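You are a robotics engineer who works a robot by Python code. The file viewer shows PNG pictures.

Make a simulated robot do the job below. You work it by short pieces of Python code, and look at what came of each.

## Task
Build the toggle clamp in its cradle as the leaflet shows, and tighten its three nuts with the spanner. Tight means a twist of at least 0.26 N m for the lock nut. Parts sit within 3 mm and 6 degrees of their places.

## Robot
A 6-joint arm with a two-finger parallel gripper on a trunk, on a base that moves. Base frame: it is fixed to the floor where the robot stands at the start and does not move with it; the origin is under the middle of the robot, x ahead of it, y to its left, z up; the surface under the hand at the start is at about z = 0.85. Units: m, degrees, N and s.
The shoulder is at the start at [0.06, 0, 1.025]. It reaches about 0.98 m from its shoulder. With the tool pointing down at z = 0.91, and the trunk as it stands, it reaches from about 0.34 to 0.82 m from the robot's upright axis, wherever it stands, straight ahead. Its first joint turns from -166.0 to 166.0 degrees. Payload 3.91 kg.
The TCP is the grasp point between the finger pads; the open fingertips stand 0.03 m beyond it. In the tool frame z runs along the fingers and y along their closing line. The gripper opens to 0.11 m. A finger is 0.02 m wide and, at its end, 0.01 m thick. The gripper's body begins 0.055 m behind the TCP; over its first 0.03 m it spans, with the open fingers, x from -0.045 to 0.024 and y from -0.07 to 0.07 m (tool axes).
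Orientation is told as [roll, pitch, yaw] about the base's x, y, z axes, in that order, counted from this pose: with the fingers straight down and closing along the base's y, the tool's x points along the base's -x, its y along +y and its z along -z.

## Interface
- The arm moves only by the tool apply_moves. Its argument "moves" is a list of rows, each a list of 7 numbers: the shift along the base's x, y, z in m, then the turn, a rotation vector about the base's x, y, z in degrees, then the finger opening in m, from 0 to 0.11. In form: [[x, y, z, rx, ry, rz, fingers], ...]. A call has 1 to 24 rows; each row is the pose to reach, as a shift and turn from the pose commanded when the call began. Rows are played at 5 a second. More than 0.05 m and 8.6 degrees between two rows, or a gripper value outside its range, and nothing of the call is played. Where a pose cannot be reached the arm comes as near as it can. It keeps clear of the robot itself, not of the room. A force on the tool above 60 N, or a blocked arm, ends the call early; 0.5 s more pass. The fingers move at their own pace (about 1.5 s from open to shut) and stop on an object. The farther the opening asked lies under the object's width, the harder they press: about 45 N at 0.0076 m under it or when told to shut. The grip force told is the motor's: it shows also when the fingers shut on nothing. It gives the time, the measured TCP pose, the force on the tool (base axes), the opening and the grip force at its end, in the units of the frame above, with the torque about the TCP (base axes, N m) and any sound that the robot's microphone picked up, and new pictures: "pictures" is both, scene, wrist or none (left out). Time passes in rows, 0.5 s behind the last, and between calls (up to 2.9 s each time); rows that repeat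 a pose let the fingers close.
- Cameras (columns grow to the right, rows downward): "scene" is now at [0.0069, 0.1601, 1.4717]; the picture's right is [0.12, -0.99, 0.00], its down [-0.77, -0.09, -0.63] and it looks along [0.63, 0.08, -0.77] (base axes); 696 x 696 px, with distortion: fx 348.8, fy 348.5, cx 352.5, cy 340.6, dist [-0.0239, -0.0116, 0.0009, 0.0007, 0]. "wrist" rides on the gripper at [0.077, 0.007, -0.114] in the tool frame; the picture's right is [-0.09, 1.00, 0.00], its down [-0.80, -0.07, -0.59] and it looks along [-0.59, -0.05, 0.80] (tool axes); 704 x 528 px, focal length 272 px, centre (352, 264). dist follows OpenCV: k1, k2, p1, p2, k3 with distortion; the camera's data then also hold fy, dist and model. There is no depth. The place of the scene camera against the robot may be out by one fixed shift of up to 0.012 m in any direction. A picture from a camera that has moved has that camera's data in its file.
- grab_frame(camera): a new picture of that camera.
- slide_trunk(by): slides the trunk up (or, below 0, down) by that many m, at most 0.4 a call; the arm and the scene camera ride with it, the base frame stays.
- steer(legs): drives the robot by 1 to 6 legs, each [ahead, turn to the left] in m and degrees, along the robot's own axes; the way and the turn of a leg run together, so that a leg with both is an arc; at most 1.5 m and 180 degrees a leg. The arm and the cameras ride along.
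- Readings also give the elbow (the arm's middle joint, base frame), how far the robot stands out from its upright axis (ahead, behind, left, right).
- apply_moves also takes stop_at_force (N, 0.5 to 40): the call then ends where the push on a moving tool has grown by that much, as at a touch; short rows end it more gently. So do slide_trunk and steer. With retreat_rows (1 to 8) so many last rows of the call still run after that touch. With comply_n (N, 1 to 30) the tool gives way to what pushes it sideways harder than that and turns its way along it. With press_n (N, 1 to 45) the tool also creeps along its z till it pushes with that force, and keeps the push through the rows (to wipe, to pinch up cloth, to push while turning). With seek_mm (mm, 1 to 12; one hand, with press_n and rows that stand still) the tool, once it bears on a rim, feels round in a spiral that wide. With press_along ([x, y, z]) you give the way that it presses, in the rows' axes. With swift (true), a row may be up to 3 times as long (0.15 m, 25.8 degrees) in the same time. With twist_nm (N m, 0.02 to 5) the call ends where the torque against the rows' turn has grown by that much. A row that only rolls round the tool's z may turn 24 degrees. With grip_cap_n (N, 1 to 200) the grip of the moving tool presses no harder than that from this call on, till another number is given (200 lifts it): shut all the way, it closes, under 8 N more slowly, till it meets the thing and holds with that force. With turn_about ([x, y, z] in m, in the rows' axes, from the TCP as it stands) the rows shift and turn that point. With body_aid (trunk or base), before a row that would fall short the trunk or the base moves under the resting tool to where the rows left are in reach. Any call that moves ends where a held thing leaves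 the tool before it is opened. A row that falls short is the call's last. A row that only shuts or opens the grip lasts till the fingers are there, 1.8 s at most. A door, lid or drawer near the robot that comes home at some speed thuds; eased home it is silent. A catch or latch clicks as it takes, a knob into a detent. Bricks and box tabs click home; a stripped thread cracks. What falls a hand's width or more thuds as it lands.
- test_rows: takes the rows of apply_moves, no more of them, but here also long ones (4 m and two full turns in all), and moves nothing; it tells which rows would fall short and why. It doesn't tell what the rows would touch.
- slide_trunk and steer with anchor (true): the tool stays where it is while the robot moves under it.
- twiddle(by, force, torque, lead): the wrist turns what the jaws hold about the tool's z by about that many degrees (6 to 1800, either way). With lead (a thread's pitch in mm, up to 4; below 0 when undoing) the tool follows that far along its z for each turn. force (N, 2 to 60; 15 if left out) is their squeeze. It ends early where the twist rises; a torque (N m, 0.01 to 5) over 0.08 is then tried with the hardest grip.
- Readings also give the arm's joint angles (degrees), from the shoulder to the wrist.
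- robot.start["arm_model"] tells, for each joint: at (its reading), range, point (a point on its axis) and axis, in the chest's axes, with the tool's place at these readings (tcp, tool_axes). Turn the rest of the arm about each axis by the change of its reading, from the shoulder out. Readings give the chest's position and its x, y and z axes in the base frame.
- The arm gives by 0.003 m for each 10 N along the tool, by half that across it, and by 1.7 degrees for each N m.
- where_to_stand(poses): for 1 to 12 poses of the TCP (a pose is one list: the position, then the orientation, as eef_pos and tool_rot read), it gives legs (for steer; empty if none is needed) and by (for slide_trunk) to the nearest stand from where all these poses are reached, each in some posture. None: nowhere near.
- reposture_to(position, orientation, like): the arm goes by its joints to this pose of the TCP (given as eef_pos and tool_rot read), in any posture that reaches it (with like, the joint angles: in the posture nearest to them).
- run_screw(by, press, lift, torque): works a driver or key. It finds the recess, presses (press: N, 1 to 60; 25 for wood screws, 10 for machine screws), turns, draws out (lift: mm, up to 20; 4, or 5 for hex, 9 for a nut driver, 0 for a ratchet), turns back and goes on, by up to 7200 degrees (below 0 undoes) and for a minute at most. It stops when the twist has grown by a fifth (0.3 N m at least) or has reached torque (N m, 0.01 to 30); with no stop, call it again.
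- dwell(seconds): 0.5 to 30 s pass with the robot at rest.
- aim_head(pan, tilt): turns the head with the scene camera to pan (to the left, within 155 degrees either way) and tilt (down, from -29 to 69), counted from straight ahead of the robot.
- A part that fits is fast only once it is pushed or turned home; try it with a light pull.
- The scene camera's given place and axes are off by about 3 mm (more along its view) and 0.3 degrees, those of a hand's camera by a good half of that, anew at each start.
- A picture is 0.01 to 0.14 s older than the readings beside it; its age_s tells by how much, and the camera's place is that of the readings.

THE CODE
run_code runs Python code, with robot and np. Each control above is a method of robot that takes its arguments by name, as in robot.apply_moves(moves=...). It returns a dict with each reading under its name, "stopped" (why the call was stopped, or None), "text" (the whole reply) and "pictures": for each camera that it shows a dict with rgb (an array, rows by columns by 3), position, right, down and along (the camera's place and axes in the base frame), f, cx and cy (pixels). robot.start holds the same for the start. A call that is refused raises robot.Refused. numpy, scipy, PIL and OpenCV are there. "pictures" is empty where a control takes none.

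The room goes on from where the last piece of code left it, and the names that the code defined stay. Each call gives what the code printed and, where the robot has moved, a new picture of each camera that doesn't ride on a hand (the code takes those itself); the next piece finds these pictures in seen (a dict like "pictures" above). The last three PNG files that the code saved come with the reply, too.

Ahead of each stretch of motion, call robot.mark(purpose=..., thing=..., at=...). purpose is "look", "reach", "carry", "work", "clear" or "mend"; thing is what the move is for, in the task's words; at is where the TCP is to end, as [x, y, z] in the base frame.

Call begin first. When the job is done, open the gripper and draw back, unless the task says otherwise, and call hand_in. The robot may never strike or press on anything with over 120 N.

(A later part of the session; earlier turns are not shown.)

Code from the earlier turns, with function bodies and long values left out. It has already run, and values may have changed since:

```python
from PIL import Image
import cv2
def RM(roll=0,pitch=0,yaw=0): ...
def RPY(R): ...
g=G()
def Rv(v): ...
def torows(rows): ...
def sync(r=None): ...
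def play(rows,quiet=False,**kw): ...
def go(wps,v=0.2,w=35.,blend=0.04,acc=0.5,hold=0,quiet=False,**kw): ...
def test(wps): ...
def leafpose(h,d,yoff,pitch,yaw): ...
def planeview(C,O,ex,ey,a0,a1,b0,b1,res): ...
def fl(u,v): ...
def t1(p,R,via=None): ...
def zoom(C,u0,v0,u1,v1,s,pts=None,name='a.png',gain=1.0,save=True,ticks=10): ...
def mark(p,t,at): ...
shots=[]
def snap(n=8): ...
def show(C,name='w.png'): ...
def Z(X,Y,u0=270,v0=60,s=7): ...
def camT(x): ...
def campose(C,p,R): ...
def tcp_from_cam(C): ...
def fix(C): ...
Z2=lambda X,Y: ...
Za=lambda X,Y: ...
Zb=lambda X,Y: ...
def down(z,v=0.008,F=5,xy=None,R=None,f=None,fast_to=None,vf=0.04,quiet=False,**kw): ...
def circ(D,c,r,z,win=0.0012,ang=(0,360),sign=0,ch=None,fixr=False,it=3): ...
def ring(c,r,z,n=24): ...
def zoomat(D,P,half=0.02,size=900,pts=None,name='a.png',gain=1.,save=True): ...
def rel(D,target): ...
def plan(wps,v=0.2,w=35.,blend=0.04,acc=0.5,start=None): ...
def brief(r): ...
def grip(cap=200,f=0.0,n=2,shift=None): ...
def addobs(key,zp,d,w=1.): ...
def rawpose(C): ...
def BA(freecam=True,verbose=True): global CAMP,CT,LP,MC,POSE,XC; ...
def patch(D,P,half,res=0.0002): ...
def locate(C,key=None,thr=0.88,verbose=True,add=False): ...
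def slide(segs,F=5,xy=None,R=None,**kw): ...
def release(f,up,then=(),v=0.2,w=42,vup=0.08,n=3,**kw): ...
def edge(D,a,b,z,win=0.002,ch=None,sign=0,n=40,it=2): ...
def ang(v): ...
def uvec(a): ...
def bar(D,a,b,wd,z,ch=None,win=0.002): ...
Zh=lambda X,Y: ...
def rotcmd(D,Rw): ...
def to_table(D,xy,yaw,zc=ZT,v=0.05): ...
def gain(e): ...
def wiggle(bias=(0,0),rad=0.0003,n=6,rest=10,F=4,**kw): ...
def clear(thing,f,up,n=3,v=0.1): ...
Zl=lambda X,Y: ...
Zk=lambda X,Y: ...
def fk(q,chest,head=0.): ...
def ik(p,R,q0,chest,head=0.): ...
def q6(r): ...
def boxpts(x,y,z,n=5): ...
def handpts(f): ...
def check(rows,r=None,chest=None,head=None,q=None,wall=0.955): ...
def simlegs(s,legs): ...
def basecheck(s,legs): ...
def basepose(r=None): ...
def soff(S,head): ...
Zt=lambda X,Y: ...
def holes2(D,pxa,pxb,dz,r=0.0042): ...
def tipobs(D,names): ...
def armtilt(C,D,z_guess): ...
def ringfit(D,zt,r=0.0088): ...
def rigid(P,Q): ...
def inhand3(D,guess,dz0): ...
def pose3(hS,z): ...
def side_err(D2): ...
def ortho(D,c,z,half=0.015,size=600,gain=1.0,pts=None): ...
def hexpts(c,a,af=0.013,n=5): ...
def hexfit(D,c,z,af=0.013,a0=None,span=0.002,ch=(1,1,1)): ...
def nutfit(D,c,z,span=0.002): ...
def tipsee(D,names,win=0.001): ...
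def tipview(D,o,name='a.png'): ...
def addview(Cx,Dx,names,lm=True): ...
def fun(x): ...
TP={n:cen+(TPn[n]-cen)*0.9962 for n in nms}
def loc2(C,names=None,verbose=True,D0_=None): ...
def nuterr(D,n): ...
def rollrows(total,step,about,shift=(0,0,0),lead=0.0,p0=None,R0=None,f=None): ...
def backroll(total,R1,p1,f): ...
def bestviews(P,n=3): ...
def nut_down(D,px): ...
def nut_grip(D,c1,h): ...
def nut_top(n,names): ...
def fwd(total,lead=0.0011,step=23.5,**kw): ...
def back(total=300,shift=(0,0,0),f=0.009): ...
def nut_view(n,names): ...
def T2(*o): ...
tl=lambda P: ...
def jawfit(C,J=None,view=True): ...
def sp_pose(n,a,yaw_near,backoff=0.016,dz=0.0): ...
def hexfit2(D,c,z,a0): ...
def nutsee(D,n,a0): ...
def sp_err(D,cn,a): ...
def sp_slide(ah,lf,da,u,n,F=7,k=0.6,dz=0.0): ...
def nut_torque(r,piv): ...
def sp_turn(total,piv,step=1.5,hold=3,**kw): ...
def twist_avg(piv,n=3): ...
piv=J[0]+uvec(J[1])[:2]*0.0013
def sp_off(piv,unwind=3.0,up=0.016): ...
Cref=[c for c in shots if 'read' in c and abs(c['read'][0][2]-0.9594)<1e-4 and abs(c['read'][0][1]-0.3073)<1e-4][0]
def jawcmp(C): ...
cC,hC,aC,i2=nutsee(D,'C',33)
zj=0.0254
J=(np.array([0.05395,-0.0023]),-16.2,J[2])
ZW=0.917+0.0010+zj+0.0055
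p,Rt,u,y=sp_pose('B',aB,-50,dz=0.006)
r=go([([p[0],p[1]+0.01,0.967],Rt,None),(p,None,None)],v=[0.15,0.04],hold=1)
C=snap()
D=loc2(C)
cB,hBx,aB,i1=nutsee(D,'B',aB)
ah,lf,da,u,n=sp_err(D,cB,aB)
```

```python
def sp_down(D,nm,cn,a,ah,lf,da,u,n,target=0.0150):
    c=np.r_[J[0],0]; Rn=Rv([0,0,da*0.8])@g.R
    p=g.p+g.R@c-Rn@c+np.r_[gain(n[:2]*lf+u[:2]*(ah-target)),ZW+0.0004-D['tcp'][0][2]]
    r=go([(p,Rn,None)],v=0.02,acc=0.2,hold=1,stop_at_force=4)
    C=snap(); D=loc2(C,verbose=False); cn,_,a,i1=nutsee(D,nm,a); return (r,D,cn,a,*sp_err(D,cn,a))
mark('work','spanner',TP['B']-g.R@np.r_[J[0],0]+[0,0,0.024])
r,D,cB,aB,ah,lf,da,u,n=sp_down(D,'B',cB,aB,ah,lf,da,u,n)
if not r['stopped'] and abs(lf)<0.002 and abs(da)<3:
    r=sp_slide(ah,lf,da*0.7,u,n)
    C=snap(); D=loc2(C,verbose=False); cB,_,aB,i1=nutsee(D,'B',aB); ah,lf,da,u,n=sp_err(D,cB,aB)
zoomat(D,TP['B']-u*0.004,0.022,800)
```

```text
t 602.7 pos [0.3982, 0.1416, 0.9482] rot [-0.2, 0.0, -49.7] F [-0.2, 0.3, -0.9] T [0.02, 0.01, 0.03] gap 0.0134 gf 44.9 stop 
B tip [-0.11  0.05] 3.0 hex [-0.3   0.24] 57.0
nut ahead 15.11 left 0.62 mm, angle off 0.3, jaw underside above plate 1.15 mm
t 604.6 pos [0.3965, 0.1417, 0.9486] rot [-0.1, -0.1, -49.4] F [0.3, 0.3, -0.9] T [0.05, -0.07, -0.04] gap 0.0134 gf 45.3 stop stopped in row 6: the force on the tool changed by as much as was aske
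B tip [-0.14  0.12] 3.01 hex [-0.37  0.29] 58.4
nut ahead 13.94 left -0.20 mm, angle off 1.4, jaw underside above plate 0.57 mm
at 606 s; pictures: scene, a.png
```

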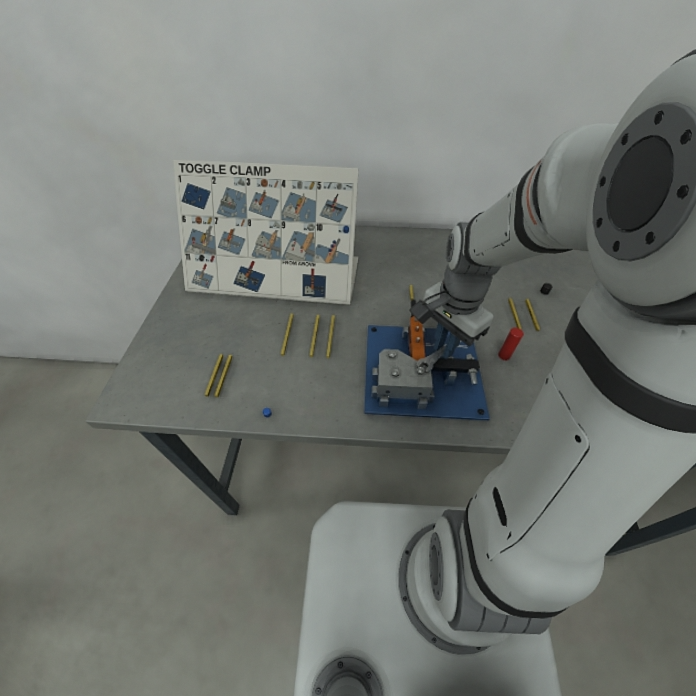

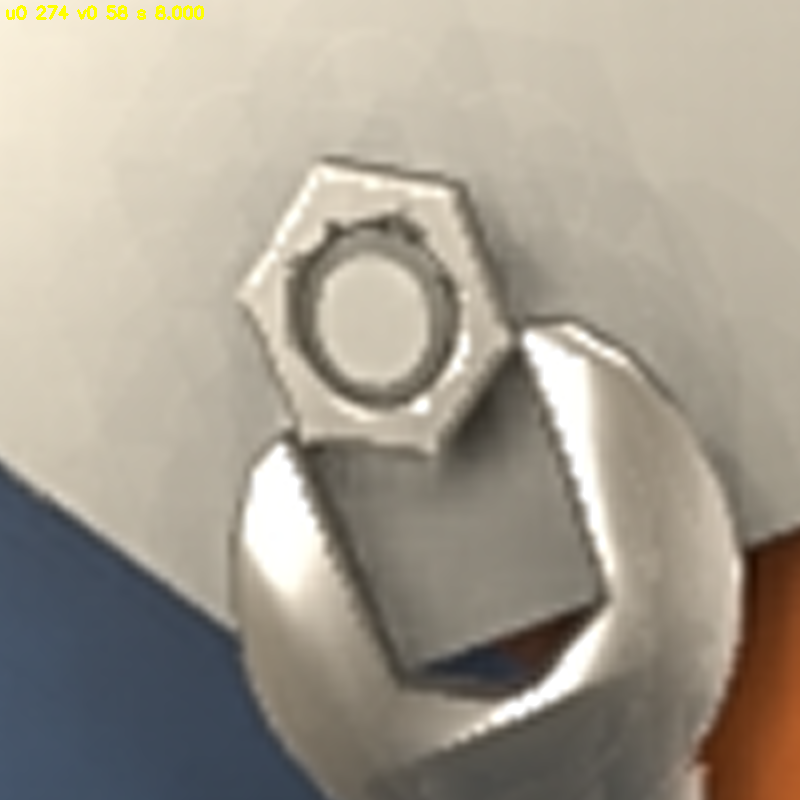

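```python
r=sp_slide(ah,0,0,u,n,F=7,dz=0.0002)
C=snap(); D=loc2(C,verbose=False); cB,_,aB,i1=nutsee(D,'B',57); ah,lf,da,u,n=sp_err(D,cB,aB)
zoomat(D,TP['B']-u*0.004,0.022,800)
```

```text
t 607.6 pos [0.3853, 0.148, 0.9485] rot [0.1, -0.1, -49.4] F [2.1, 0.5, 0.2] T [0.09, -0.02, -0.15] gap 0.0134 gf 44.8 stop 
B tip [-0.12  0.11] 3.01 hex [ 0.24 -0.08] 56.6
nut ahead 1.06 left -0.17 mm, angle off -0.2, jaw underside above plate 0.65 mm
at 608 s; pictures: scene, a.png
```

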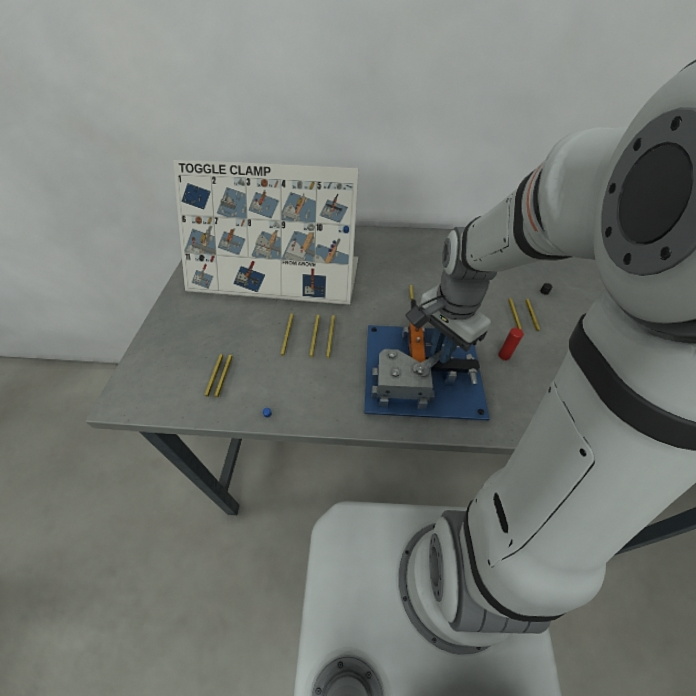

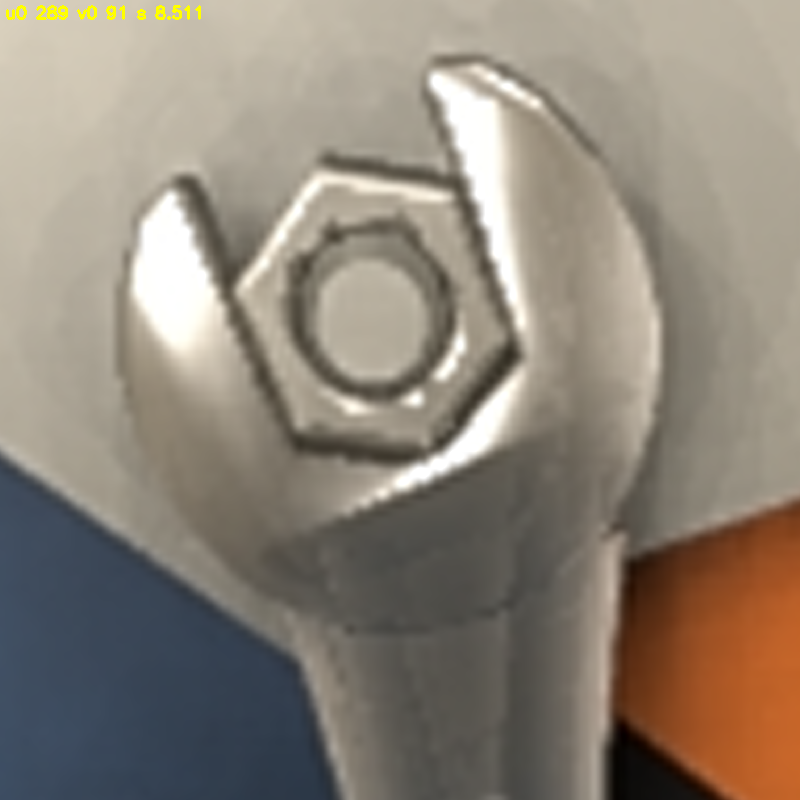

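```python
piv=J[0]+uvec(J[1])[:2]*0.0010
mark('work','nut',TP['B']-RM(0,0,-124)@np.r_[piv,0]+[0,0,0.024])
r=sp_turn(75,piv,step=3.75,twist_nm=0.5); print(r['joint angles'])
C=snap(); D=loc2(C,verbose=False); cB,_,aB,i1=nutsee(D,'B',RPY(D['tcp'][1])[2]+108); sp_err(D,cB,aB); zoomat(D,TP['B'],0.02,700)
```

```text
turned 74.8 yaw -124.2 twist 0.112 F [3.23, 0.68, -0.37] T [-0.02, -0.18, -0.02] gap 0.0134  []
[1.1, -5.1, 0.0, 141.0, 0.2, 43.7, 122.3]
B tip [-0.13 -0.03] 3.03 hex [-0.14  0.01] -14.7
nut ahead 1.21 left 0.06 mm, angle off 2.9, jaw underside above plate 0.53 mm
at 612 s; pictures: scene, a.png
```

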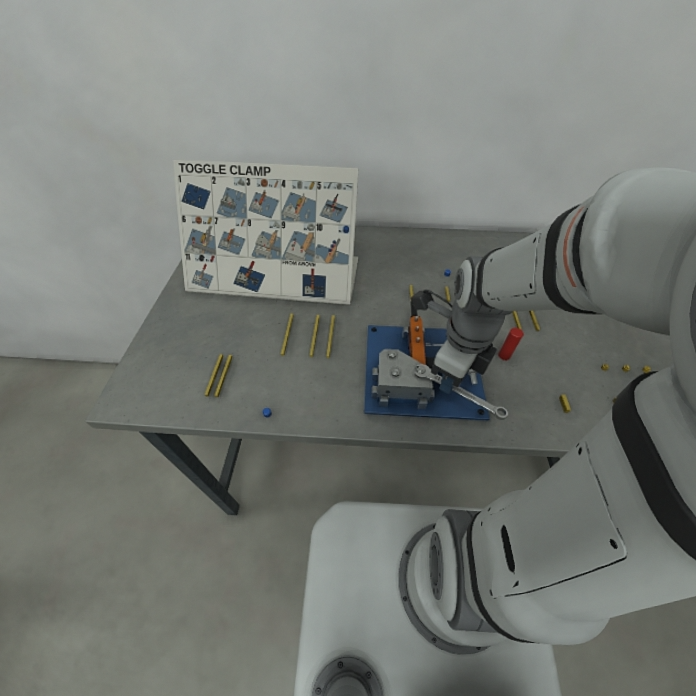

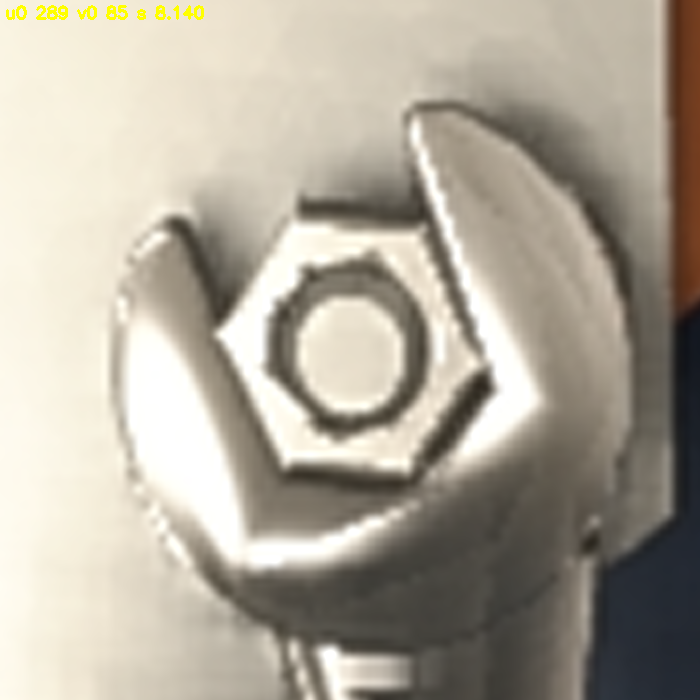

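```python
r=sp_turn(37,piv,step=3.75,twist_nm=0.35); print(r['joint angles'])
C=snap(); D=loc2(C,verbose=False); cB,_,aB,i1=nutsee(D,'B',RPY(D['tcp'][1])[2]+109); sp_err(D,cB,aB); zoomat(D,TP['B'],0.02,700)
```

```text
turned 36.8 yaw -161.0 twist 0.292 F [3.01, -2.37, -2.33] T [-0.08, 0.02, 0.11] gap 0.0134  []
[-4.8, -8.2, 0.0, 144.0, -0.4, 44.1, 165.5]
B tip [0.05 0.06] 3.53 hex [-0.55 -0.32] -51.6
nut ahead 1.83 left 0.25 mm, angle off 3.2, jaw underside above plate 1.17 mm
at 616 s; pictures: scene, a.png
```

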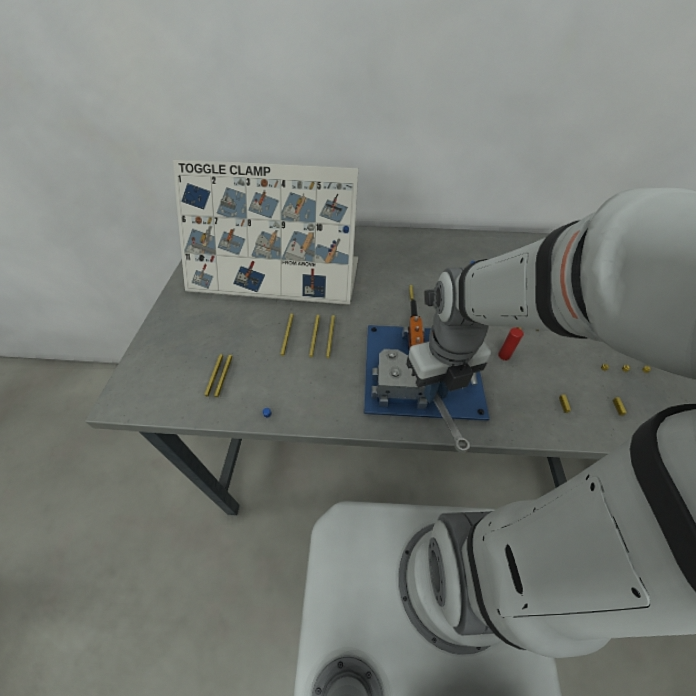

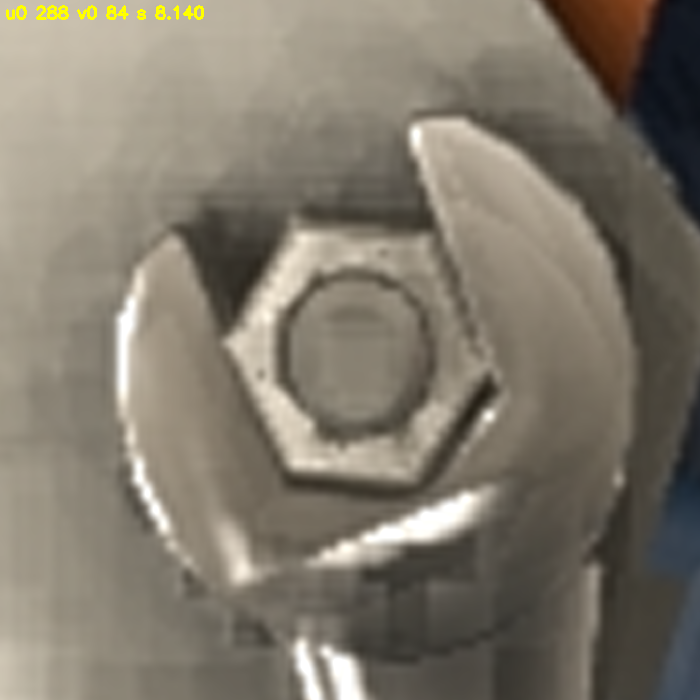

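```python
def sp_swing(piv,unwind,swing,out=0.016):
    ab=g.R@np.r_[piv,0]; c=g.p+ab; u0=g.R@np.r_[uvec(J[1])[:2],0]; rows=[]
    def at(a,s):
        Rz_=Rv([0,0,a]); return (c-Rz_@(ab+u0*s),Rz_@g.R,g.f)
    rows=[at(unwind*0.6,0),at(unwind,0.001),at(unwind,0.005),at(unwind,0.0105),at(unwind,out-0.001)]
    n=int(np.ceil(swing/8.0)); rows+=[at(unwind+swing*k/n,out) for k in range(1,n+1)]; rows+=[rows[-1]]
    return play(rows,stop_at_force=10)
mark('work','spanner',TP['B']-RM(0,0,-98)@np.r_[piv+uvec(J[1])[:2]*0.015,0]+[0,0,0.024])
r=sp_swing(piv,3.0,60,0.0145)
C=snap(); D=loc2(C,verbose=False); cB,_,aB,i1=nutsee(D,'B',8.4); ah,lf,da,u,n=sp_err(D,cB,aB)
Image.fromarray(np.vstack([np.hstack([i1,cv2.resize(jawcmp(C),(900,450))]),np.hstack([zoomat(D,TP['B']-u*0.007,0.022,900,save=False),np.zeros((900,900,3),np.uint8)])])).save('a.png')
```

```text
t 620.2 pos [0.3458, 0.1199, 0.9488] rot [-0.1, 0.2, -98.1] F [0.8, 0.4, -0.6] T [-0.01, -0.01, 0.0] gap 0.0134 gf 44.9 stop 
B tip [-0.03  0.01] 3.0 hex [-0.04  0.12] 8.7
nut ahead 15.64 left -0.23 mm, angle off 0.4, jaw underside above plate 0.95 mm
at 620 s; pictures: scene, a.png
```

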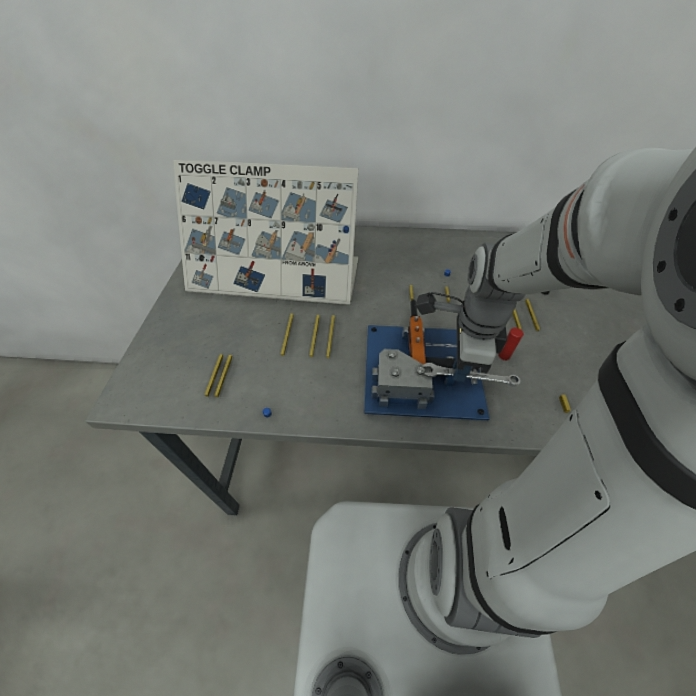

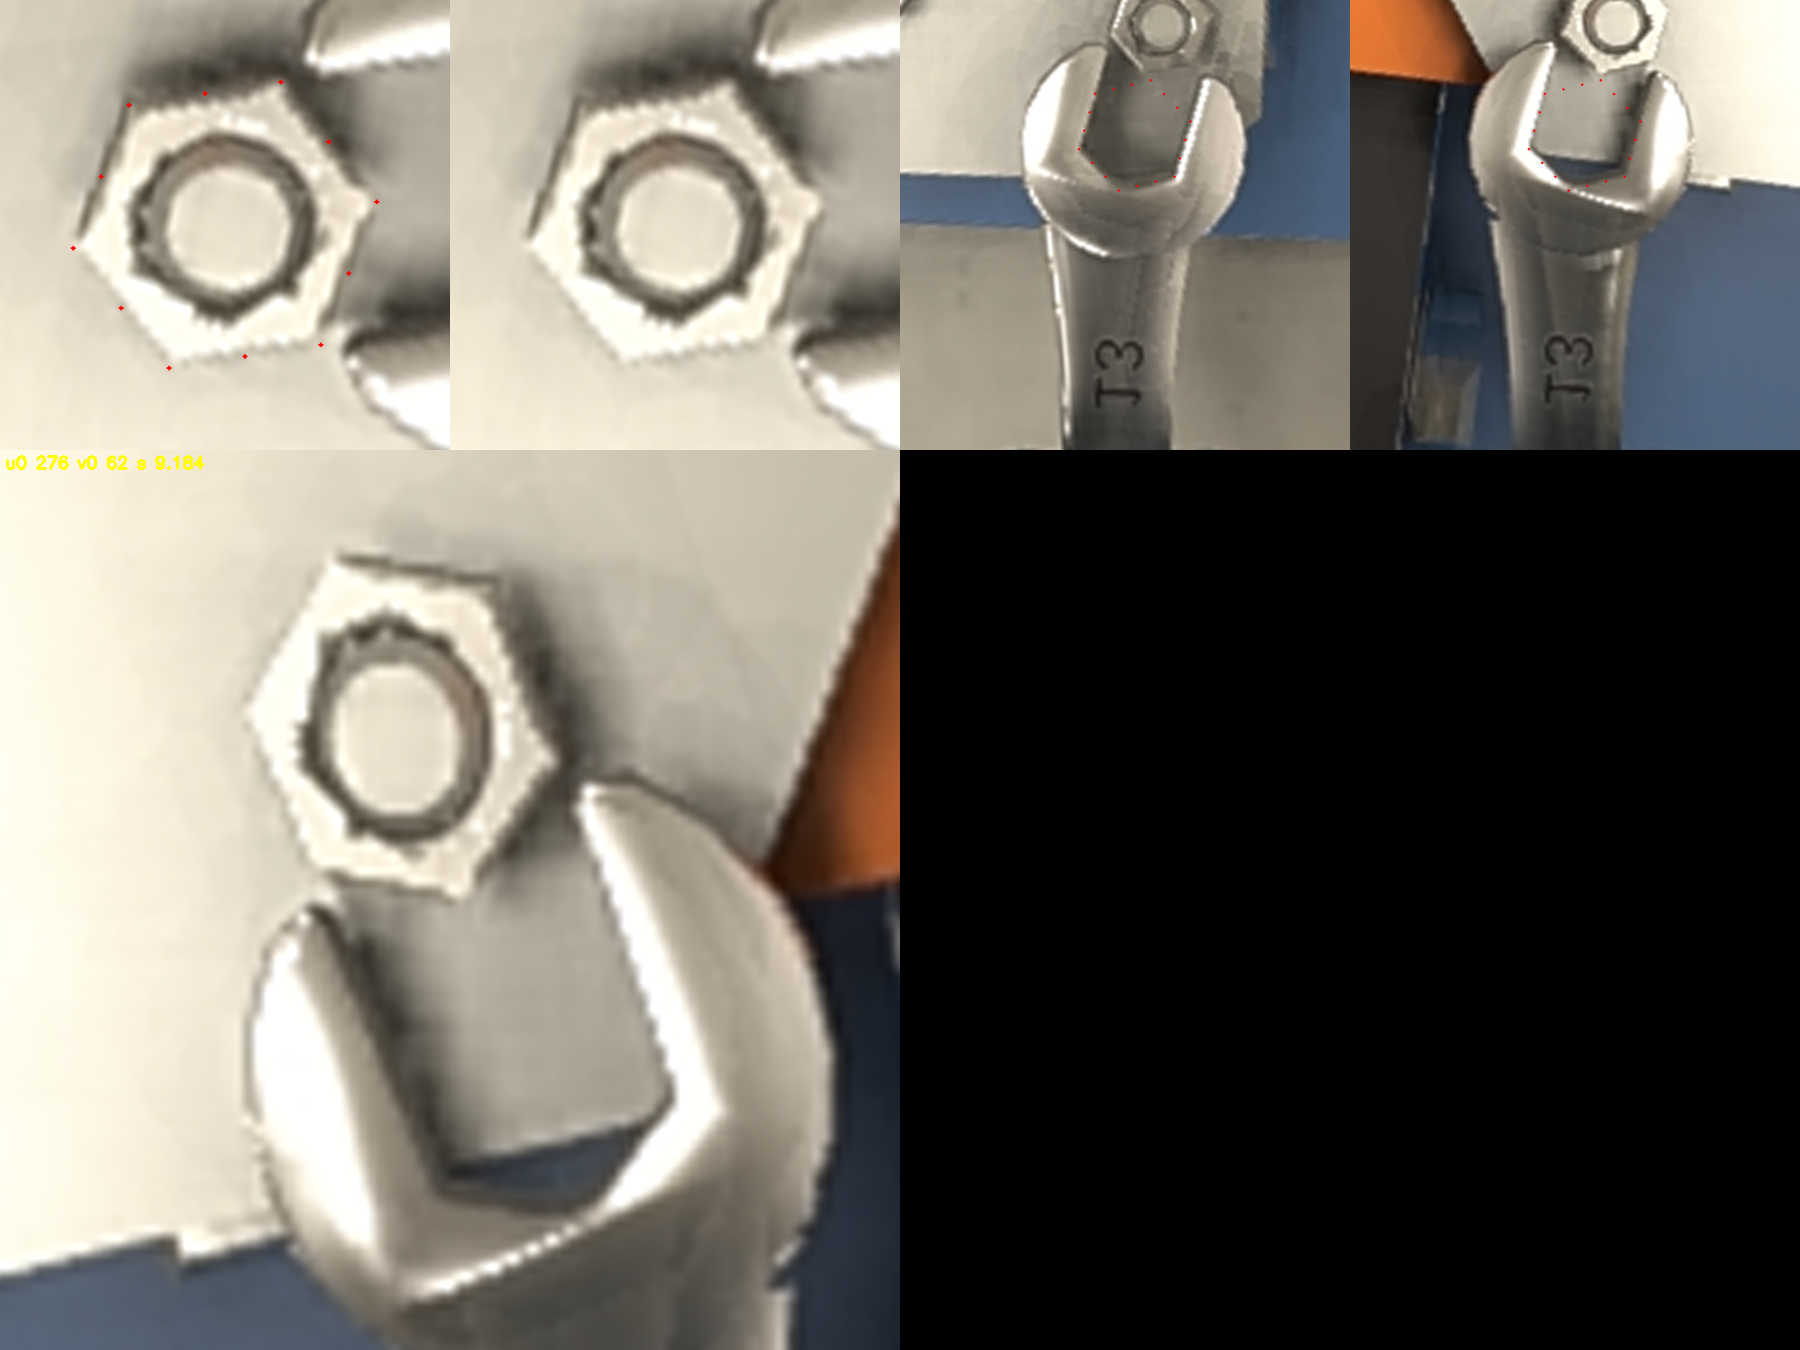

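```python
r=sp_slide(ah,0,0.2,u,n,F=7)
C=snap(); D=loc2(C,verbose=False); cB,_,aB,i1=nutsee(D,'B',8.6); ah,lf,da,u,n=sp_err(D,cB,aB)
if ah<0.0025:
    piv=J[0]+uvec(J[1])[:2]*ah
    mark('work','nut',TP['B']-RM(0,0,-126)@np.r_[piv,0]+[0,0,0.024])
    r=sp_turn(28,piv,step=2.5,twist_nm=0.62)
    if not r['stopped']: twist_avg(piv,2)
    C=snap(); D=loc2(C,verbose=False); cB,_,aB,i1=nutsee(D,'B',RPY(D['tcp'][1])[2]+109); sp_err(D,cB,aB)
zoomat(D,TP['B']-u*0.004,0.022,800)
```

```text
t 621.9 pos [0.3439, 0.1211, 0.9492] rot [0.0, 0.2, -98.2] F [-0.2, 0.1, -1.1] T [0.01, 0.01, -0.02] gap 0.0134 gf 44.6 stop stopped in row 6: the force on the tool changed by as much as was aske
B tip [-0.04  0.01] 3.01 hex [-0.05  0.09] 9.1
nut ahead 14.14 left -0.24 mm, angle off 0.9, jaw underside above plate 0.28 mm
at 622 s; pictures: scene, a.png
```

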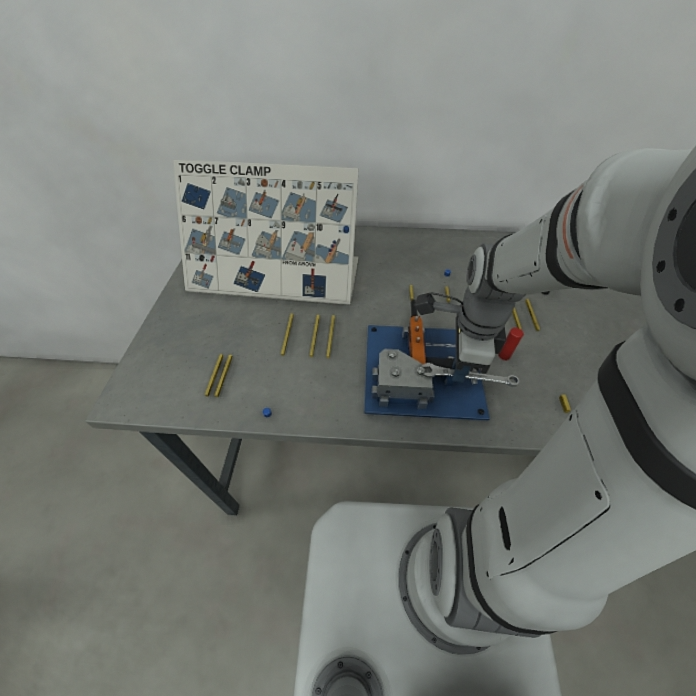

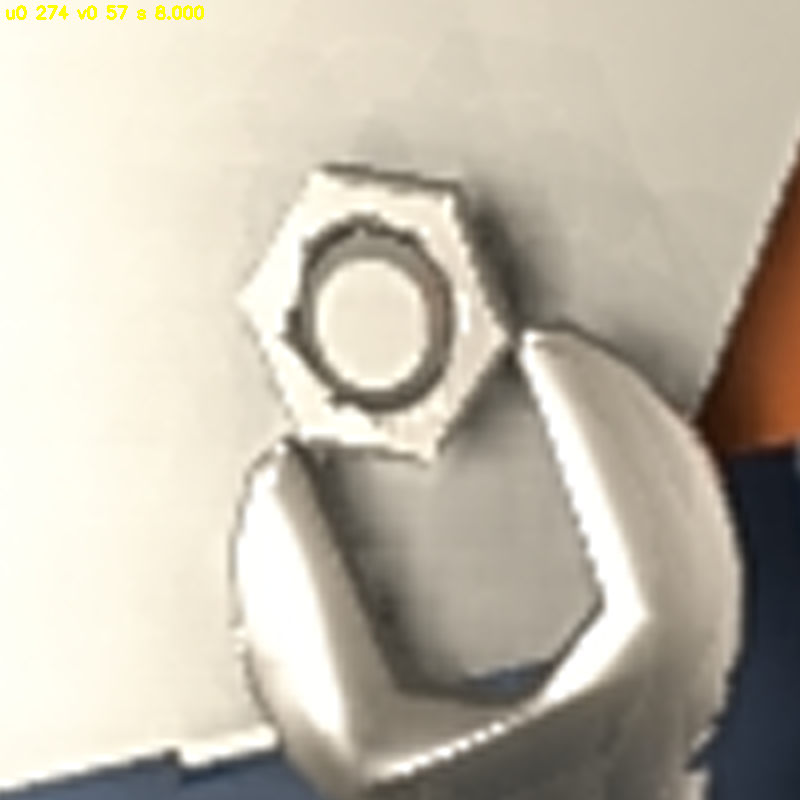

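```python
def sp_feel(ah,u,n,F=9,s0=0.0):
    p0=g.p+[0,0,0.0003]; pts=[(0.4,0.12),(0.7,0.25),(0.9,0.1),(1.1,-0.2),(1.4,-0.1),(2.2,0),(3.8,0),(6,0),(8.5,0),(11,0)]
    pts=[(s+s0,l) for s,l in pts if s+s0<ah*1000-1.6]+[(ah*1000-0.8,0)]*2
    return play([(p0+(u*s+n*l)/1000,g.R,g.f) for s,l in pts],stop_at_force=F)
r=sp_feel(ah,u,n)
C=snap(); D=loc2(C,verbose=False); cB,_,aB,i1=nutsee(D,'B',8.6); ah,lf,da,u,n=sp_err(D,cB,aB)
if ah<0.0025:
    piv=J[0]+uvec(J[1])[:2]*ah
    mark('work','nut',TP['B']-RM(0,0,-126)@np.r_[piv,0]+[0,0,0.024])
    r=sp_turn(28,piv,step=2.5,twist_nm=0.62)
    if not r['stopped']: twist_avg(piv,2)
    C=snap(); D=loc2(C,verbose=False); cB,_,aB,i1=nutsee(D,'B',RPY(D['tcp'][1])[2]+109); sp_err(D,cB,aB)
zoomat(D,TP['B']-u*0.004,0.022,800)
```

```text
t 624.4 pos [0.3447, 0.1345, 0.9505] rot [-0.1, 0.1, -98.4] F [1.9, -0.8, -1.1] T [-0.01, -0.08, -0.14] gap 0.0134 gf 45.1 stop 
B tip [-0.06  0.  ] 3.01 hex [-0.2   0.22] 8.0
nut ahead 1.53 left -0.17 mm, angle off 0.1, jaw underside above plate 1.21 mm
turned 27.3 yaw -125.7 twist 0.508 F [6.63, -1.31, -1.59] T [-0.06, -0.11, 0.16] gap 0.0134  []
twist [0.508 0.498 0.532] mean 0.513
B tip [-0.15 -0.06] 3.04 hex [-0.11  0.16] -16.0
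nut ahead 1.26 left 0.38 mm, angle off 3.2, jaw underside above plate 1.50 mm
at 629 s; pictures: scene, a.png
```

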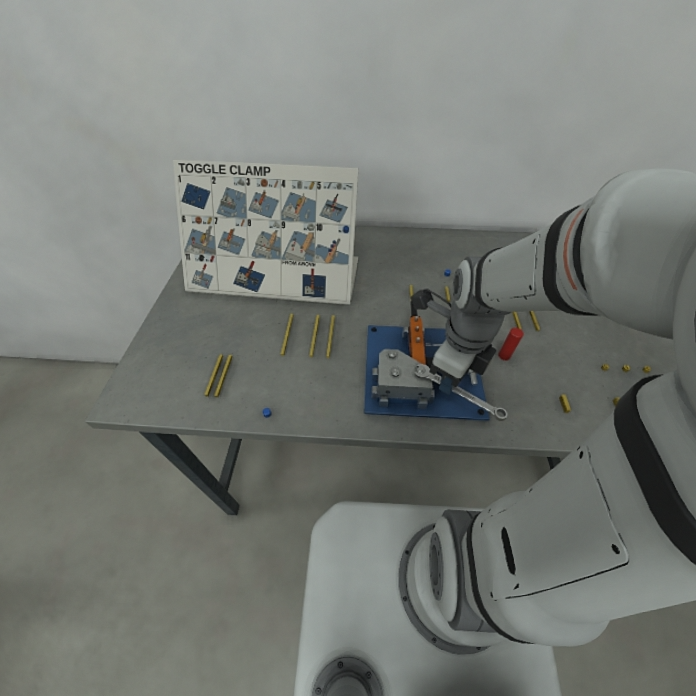

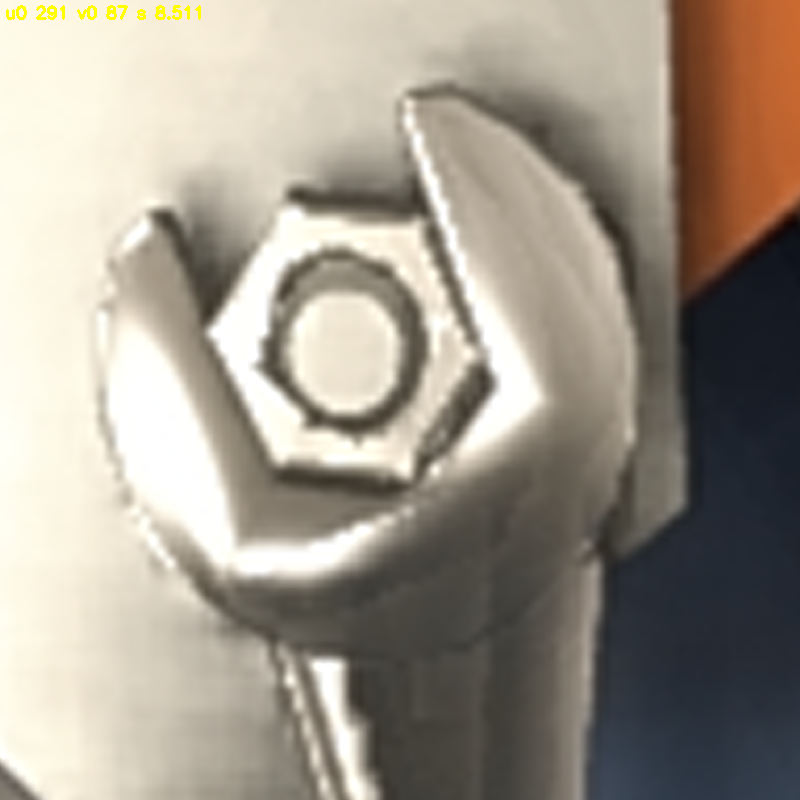

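```python
print([l for l in g.last['text'].split('\n') if 'sound' in l or 'heard' in l])
mark('clear','nut',g.p+[0,0,0.018])
r=sp_off(piv,3.5,0.018)
p,Rt,u,y=sp_pose('C',32.5,166,dz=0.006); print(p,y)
y0=RPY(g.R)[2]; p0=g.p.copy(); pe=p+[0,0,0.016]
path=[(p0+(pe-p0)*k+[0.035*np.sin(np.pi*k),0,0.008*np.sin(np.pi*k)],RM(0,0,y0+(y-y0)*k),None) for k in(0.25,0.5,0.75,1)]+[(p,None,None)]
rows=plan(path,v=[0.15]*4+[0.04],w=42.5); check(rows)
mark('carry','spanner',p)
r=play(rows+[rows[-1]]); print(r['joint angles'])
C=snap(); D=loc2(C); cC,_,aC,i1=nutsee(D,'C',32.5); ah,lf,da,u,n=sp_err(D,cC,aC); show(C); Image.fromarray(np.hstack([i1,cv2.resize(jawcmp(C),(900,450))])).save('a.png')
```

```text
[]
t 630.6 pos [0.3192, 0.1416, 0.9676] rot [-0.2, 0.0, -122.5] F [0.5, 1.2, -0.7] T [0.02, -0.01, -0.01] gap 0.0134 gf 44.9 stop 
[0.27281183 0.24407284 0.9549    ] 166.3
{'-ikerr': (-0.0, 38), 'elbow': (136.528, 17), '-elbow': (-144.459, 38), 'upper': (0.539, 0), 'wall': (0.54, 9), 'fore': (0.359, 17), 'wrist': (0.32, 17), 'fing': (0.291, 14), 'body': (0.271, 12), 'z body': (0.16, 38), 'cam': (0.29, 0), 'z cam': (0.205, 38)} q [ -22.  -10.  144.    0.   46. -145.]
t 639.2 pos [0.2717, 0.2459, 0.9547] rot [0.0, -0.1, 166.4] F [-0.5, 0.5, -0.8] T [-0.02, 0.01, -0.01] gap 0.0134 gf 45.5 stop 
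[-22.2, -10.1, 0.0, 144.6, 0.0, 45.5, -144.8]
loc2 ['B', 'C'] res px [0.21 0.32] shift [-0.96 -1.77 -0.2 ] tcp [0.2713  0.24376 0.95413] [-4.000e-02  0.000e+00  1.668e+02]
C tip [0.12 0.01] 2.99 hex [0.27 0.1 ] 33.7
nut ahead 17.53 left -0.37 mm, angle off 0.7, jaw underside above plate 6.23 mm
at 639 s; pictures: scene, w.png, a.png
```

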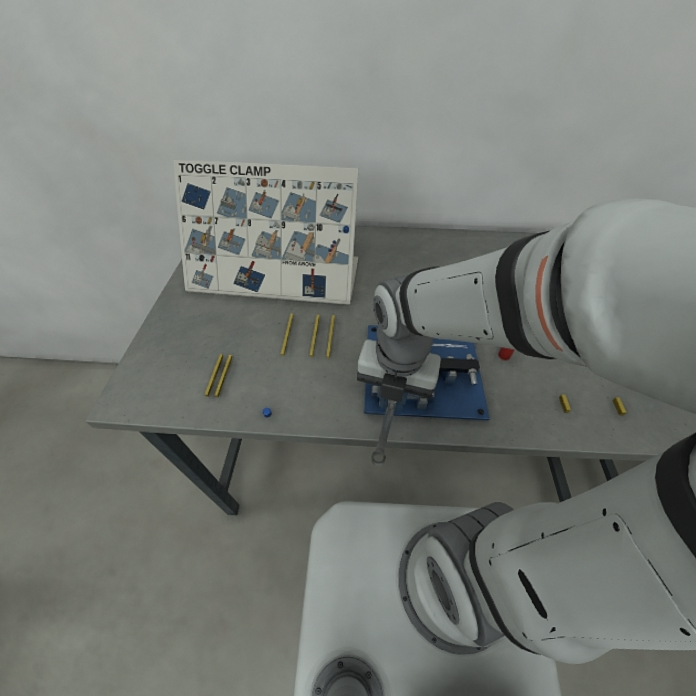

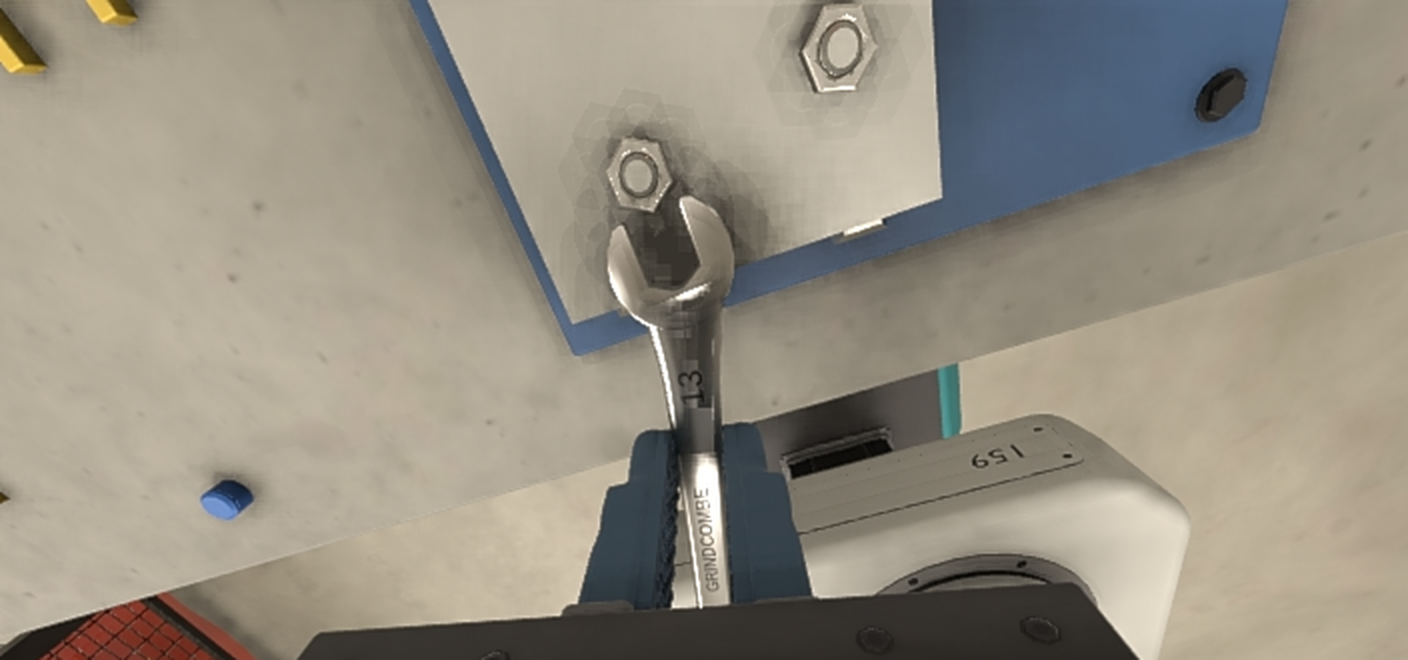

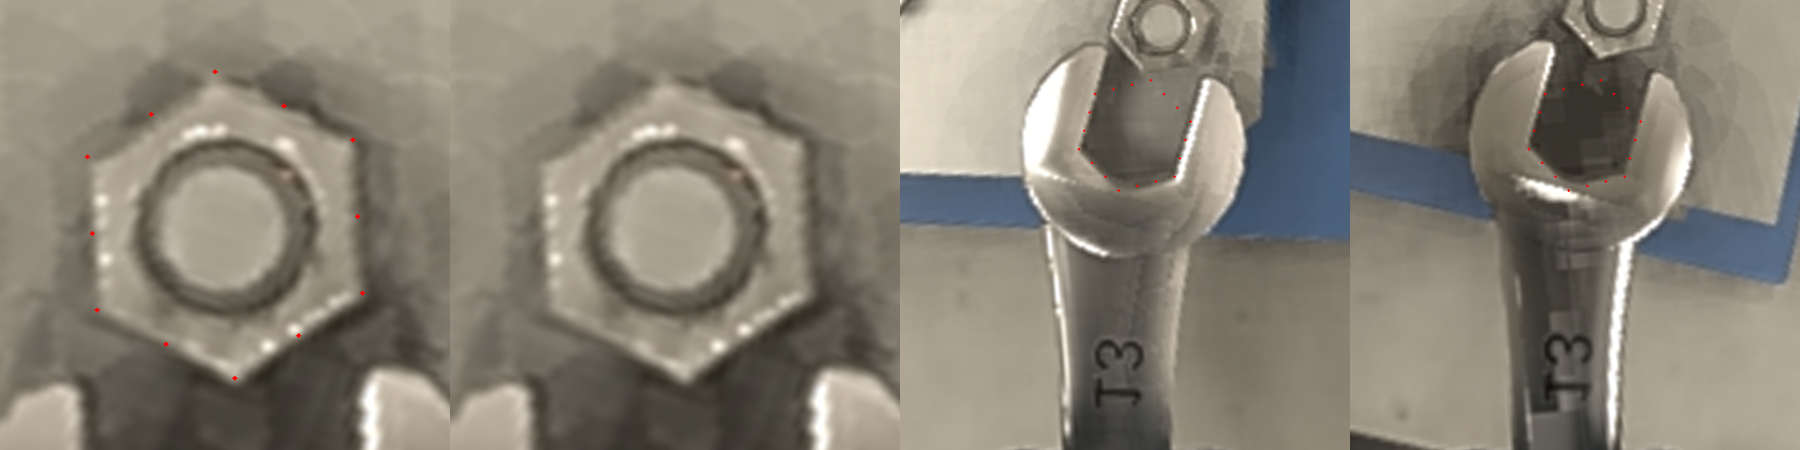

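```python
J=(J[0]+[0.0003,0],J[1],J[2]); ZW+=0.0005
mark('work','spanner',TP['C']-g.R@np.r_[J[0],0]+[0,0,0.024])
r,D,cC,aC,ah,lf,da,u,n=sp_down(D,'C',cC,aC,ah,lf+0.00015,da,u,n,0.0152)
if not r['stopped'] and abs(lf)<0.002 and abs(da)<3:
    if abs(lf+0.00015)>0.0003: play([(g.p+n*(lf+0.00015)*0.55,g.R,g.f)],quiet=True)
    r=sp_feel(ah,u,n,s0=max(ah*1000-14.6,0))
    C=snap(); D=loc2(C,verbose=False); cC,_,aC,i1=nutsee(D,'C',aC); ah,lf,da,u,n=sp_err(D,cC,aC)
zoomat(D,TP['C']-u*0.004,0.022,800)
```

```text
t 640.2 pos [0.2753, 0.2445, 0.9503] rot [-0.1, 0.0, 167.0] F [-0.8, 0.8, -1.2] T [0.0, 0.05, 0.01] gap 0.0134 gf 44.9 stop 
C tip [0.1  0.02] 2.99 hex [0.25 0.14] 32.9
nut ahead 14.79 left 0.34 mm, angle off -0.6, jaw underside above plate 1.70 mm
t 643.2 pos [0.2883, 0.2447, 0.9517] rot [0.0, 0.0, 167.0] F [-2.5, -0.1, 0.5] T [0.0, 0.04, -0.02] gap 0.0134 gf 45.0 stop 
C tip [0.03 0.09] 2.99 hex [-0.19  0.21] 34.4
nut ahead 0.90 left 0.03 mm, angle off 0.8, jaw underside above plate 2.79 mm
at 643 s; pictures: scene, a.png
```

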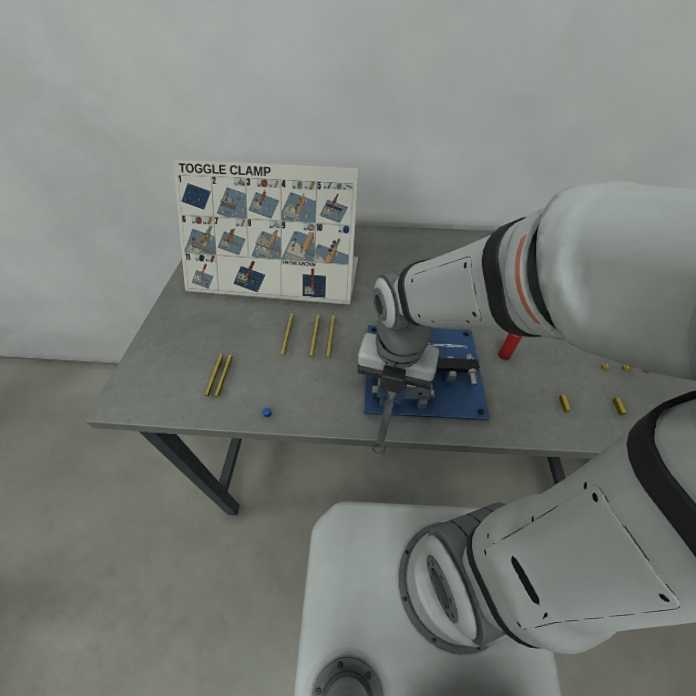

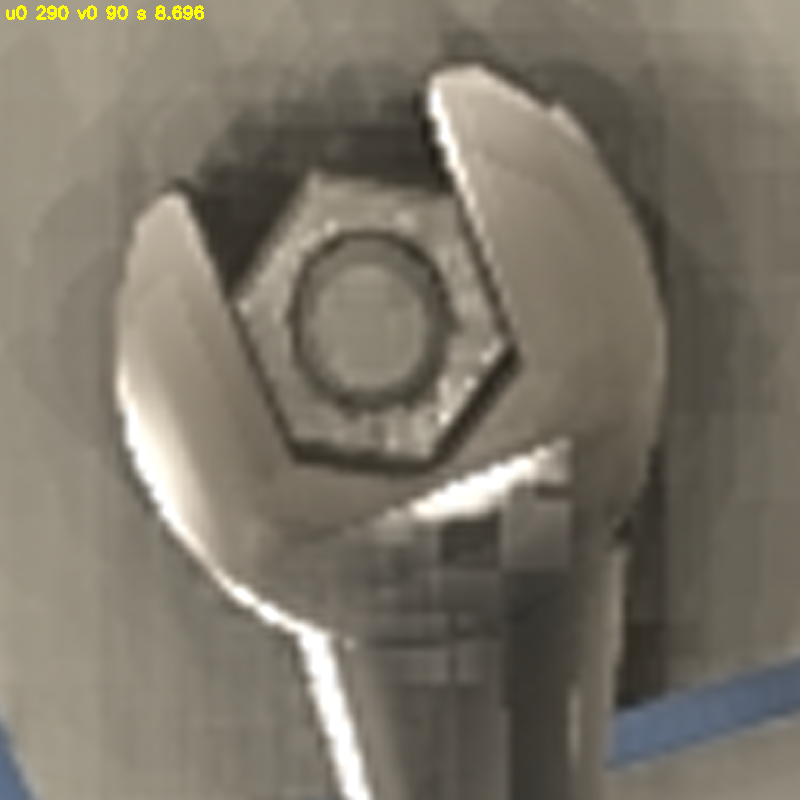

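```python
piv=J[0]+uvec(J[1])[:2]*0.0010
mark('work','nut',TP['C']-RM(0,0,107)@np.r_[piv,0]+[0,0,0.024])
play([(g.p+[0,0,-0.001],g.R,g.f)],quiet=True)
r=sp_turn(60,piv,step=3.3,twist_nm=0.5); print(r['joint angles'])
C=snap(); D=loc2(C,verbose=False); cC,_,aC,i1=nutsee(D,'C',RPY(D['tcp'][1])[2]+109); sp_err(D,cC,aC); zoomat(D,TP['C'],0.02,700)
```

```text
stopped in row 3: the torque grew by the amount asked; the commanded pose is now the measured one
turned 3.5 yaw 163.5 twist 0.025 F [-2.0, -0.9, -0.5] T [-0.06, 0.0, -0.05] gap 0.0134  []
[-21.6, -6.8, 0.0, 142.7, -0.2, 44.2, -142.4]
C tip [0.01 0.1 ] 2.98 hex [-0.18  0.12] 271.3
nut ahead 0.99 left 0.40 mm, angle off 0.9, jaw underside above plate 0.64 mm
at 645 s; pictures: scene, a.png
```

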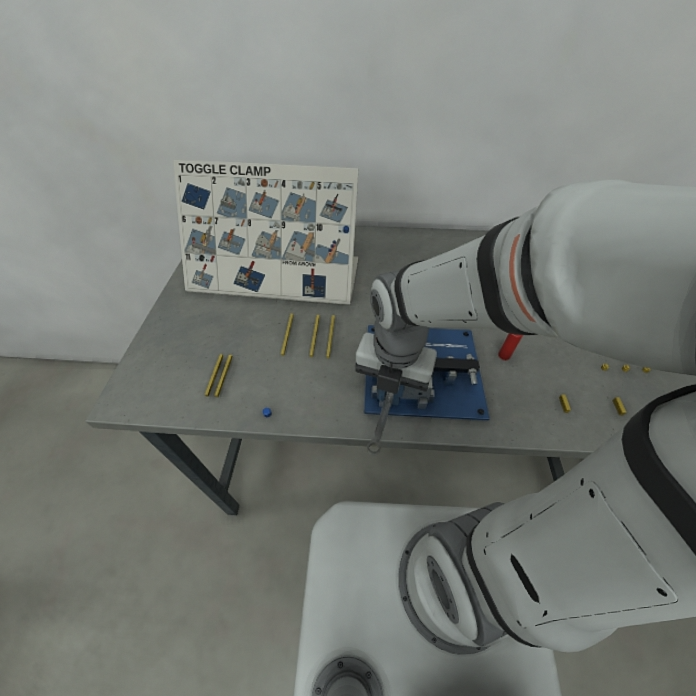

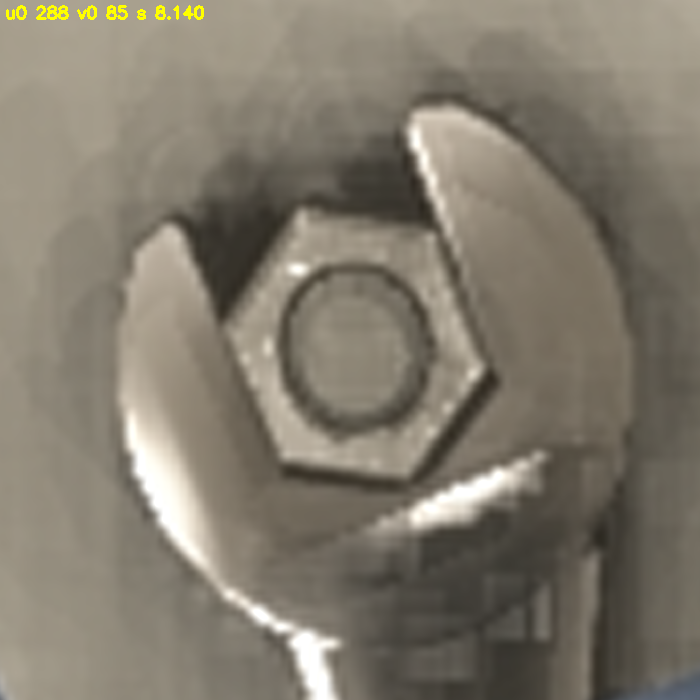

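```python
r=sp_turn(6,piv,step=1.2,twist_nm=0.8)
C=snap(); D=loc2(C,verbose=False); cC,_,aC,i1=nutsee(D,'C',RPY(D['tcp'][1])[2]+108-240); sp_err(D,cC,aC); zoomat(D,TP['C'],0.02,700)
```

```text
turned 5.3 yaw 158.2 twist 0.631 F [-1.89, -3.76, -0.96] T [0.01, 0.13, 0.4] gap 0.0135  []
C tip [0.02 0.1 ] 2.99 hex [-0.13  0.11] 28.4
nut ahead 1.20 left 0.66 mm, angle off 3.5, jaw underside above plate 0.55 mm
at 647 s; pictures: scene, a.png
```

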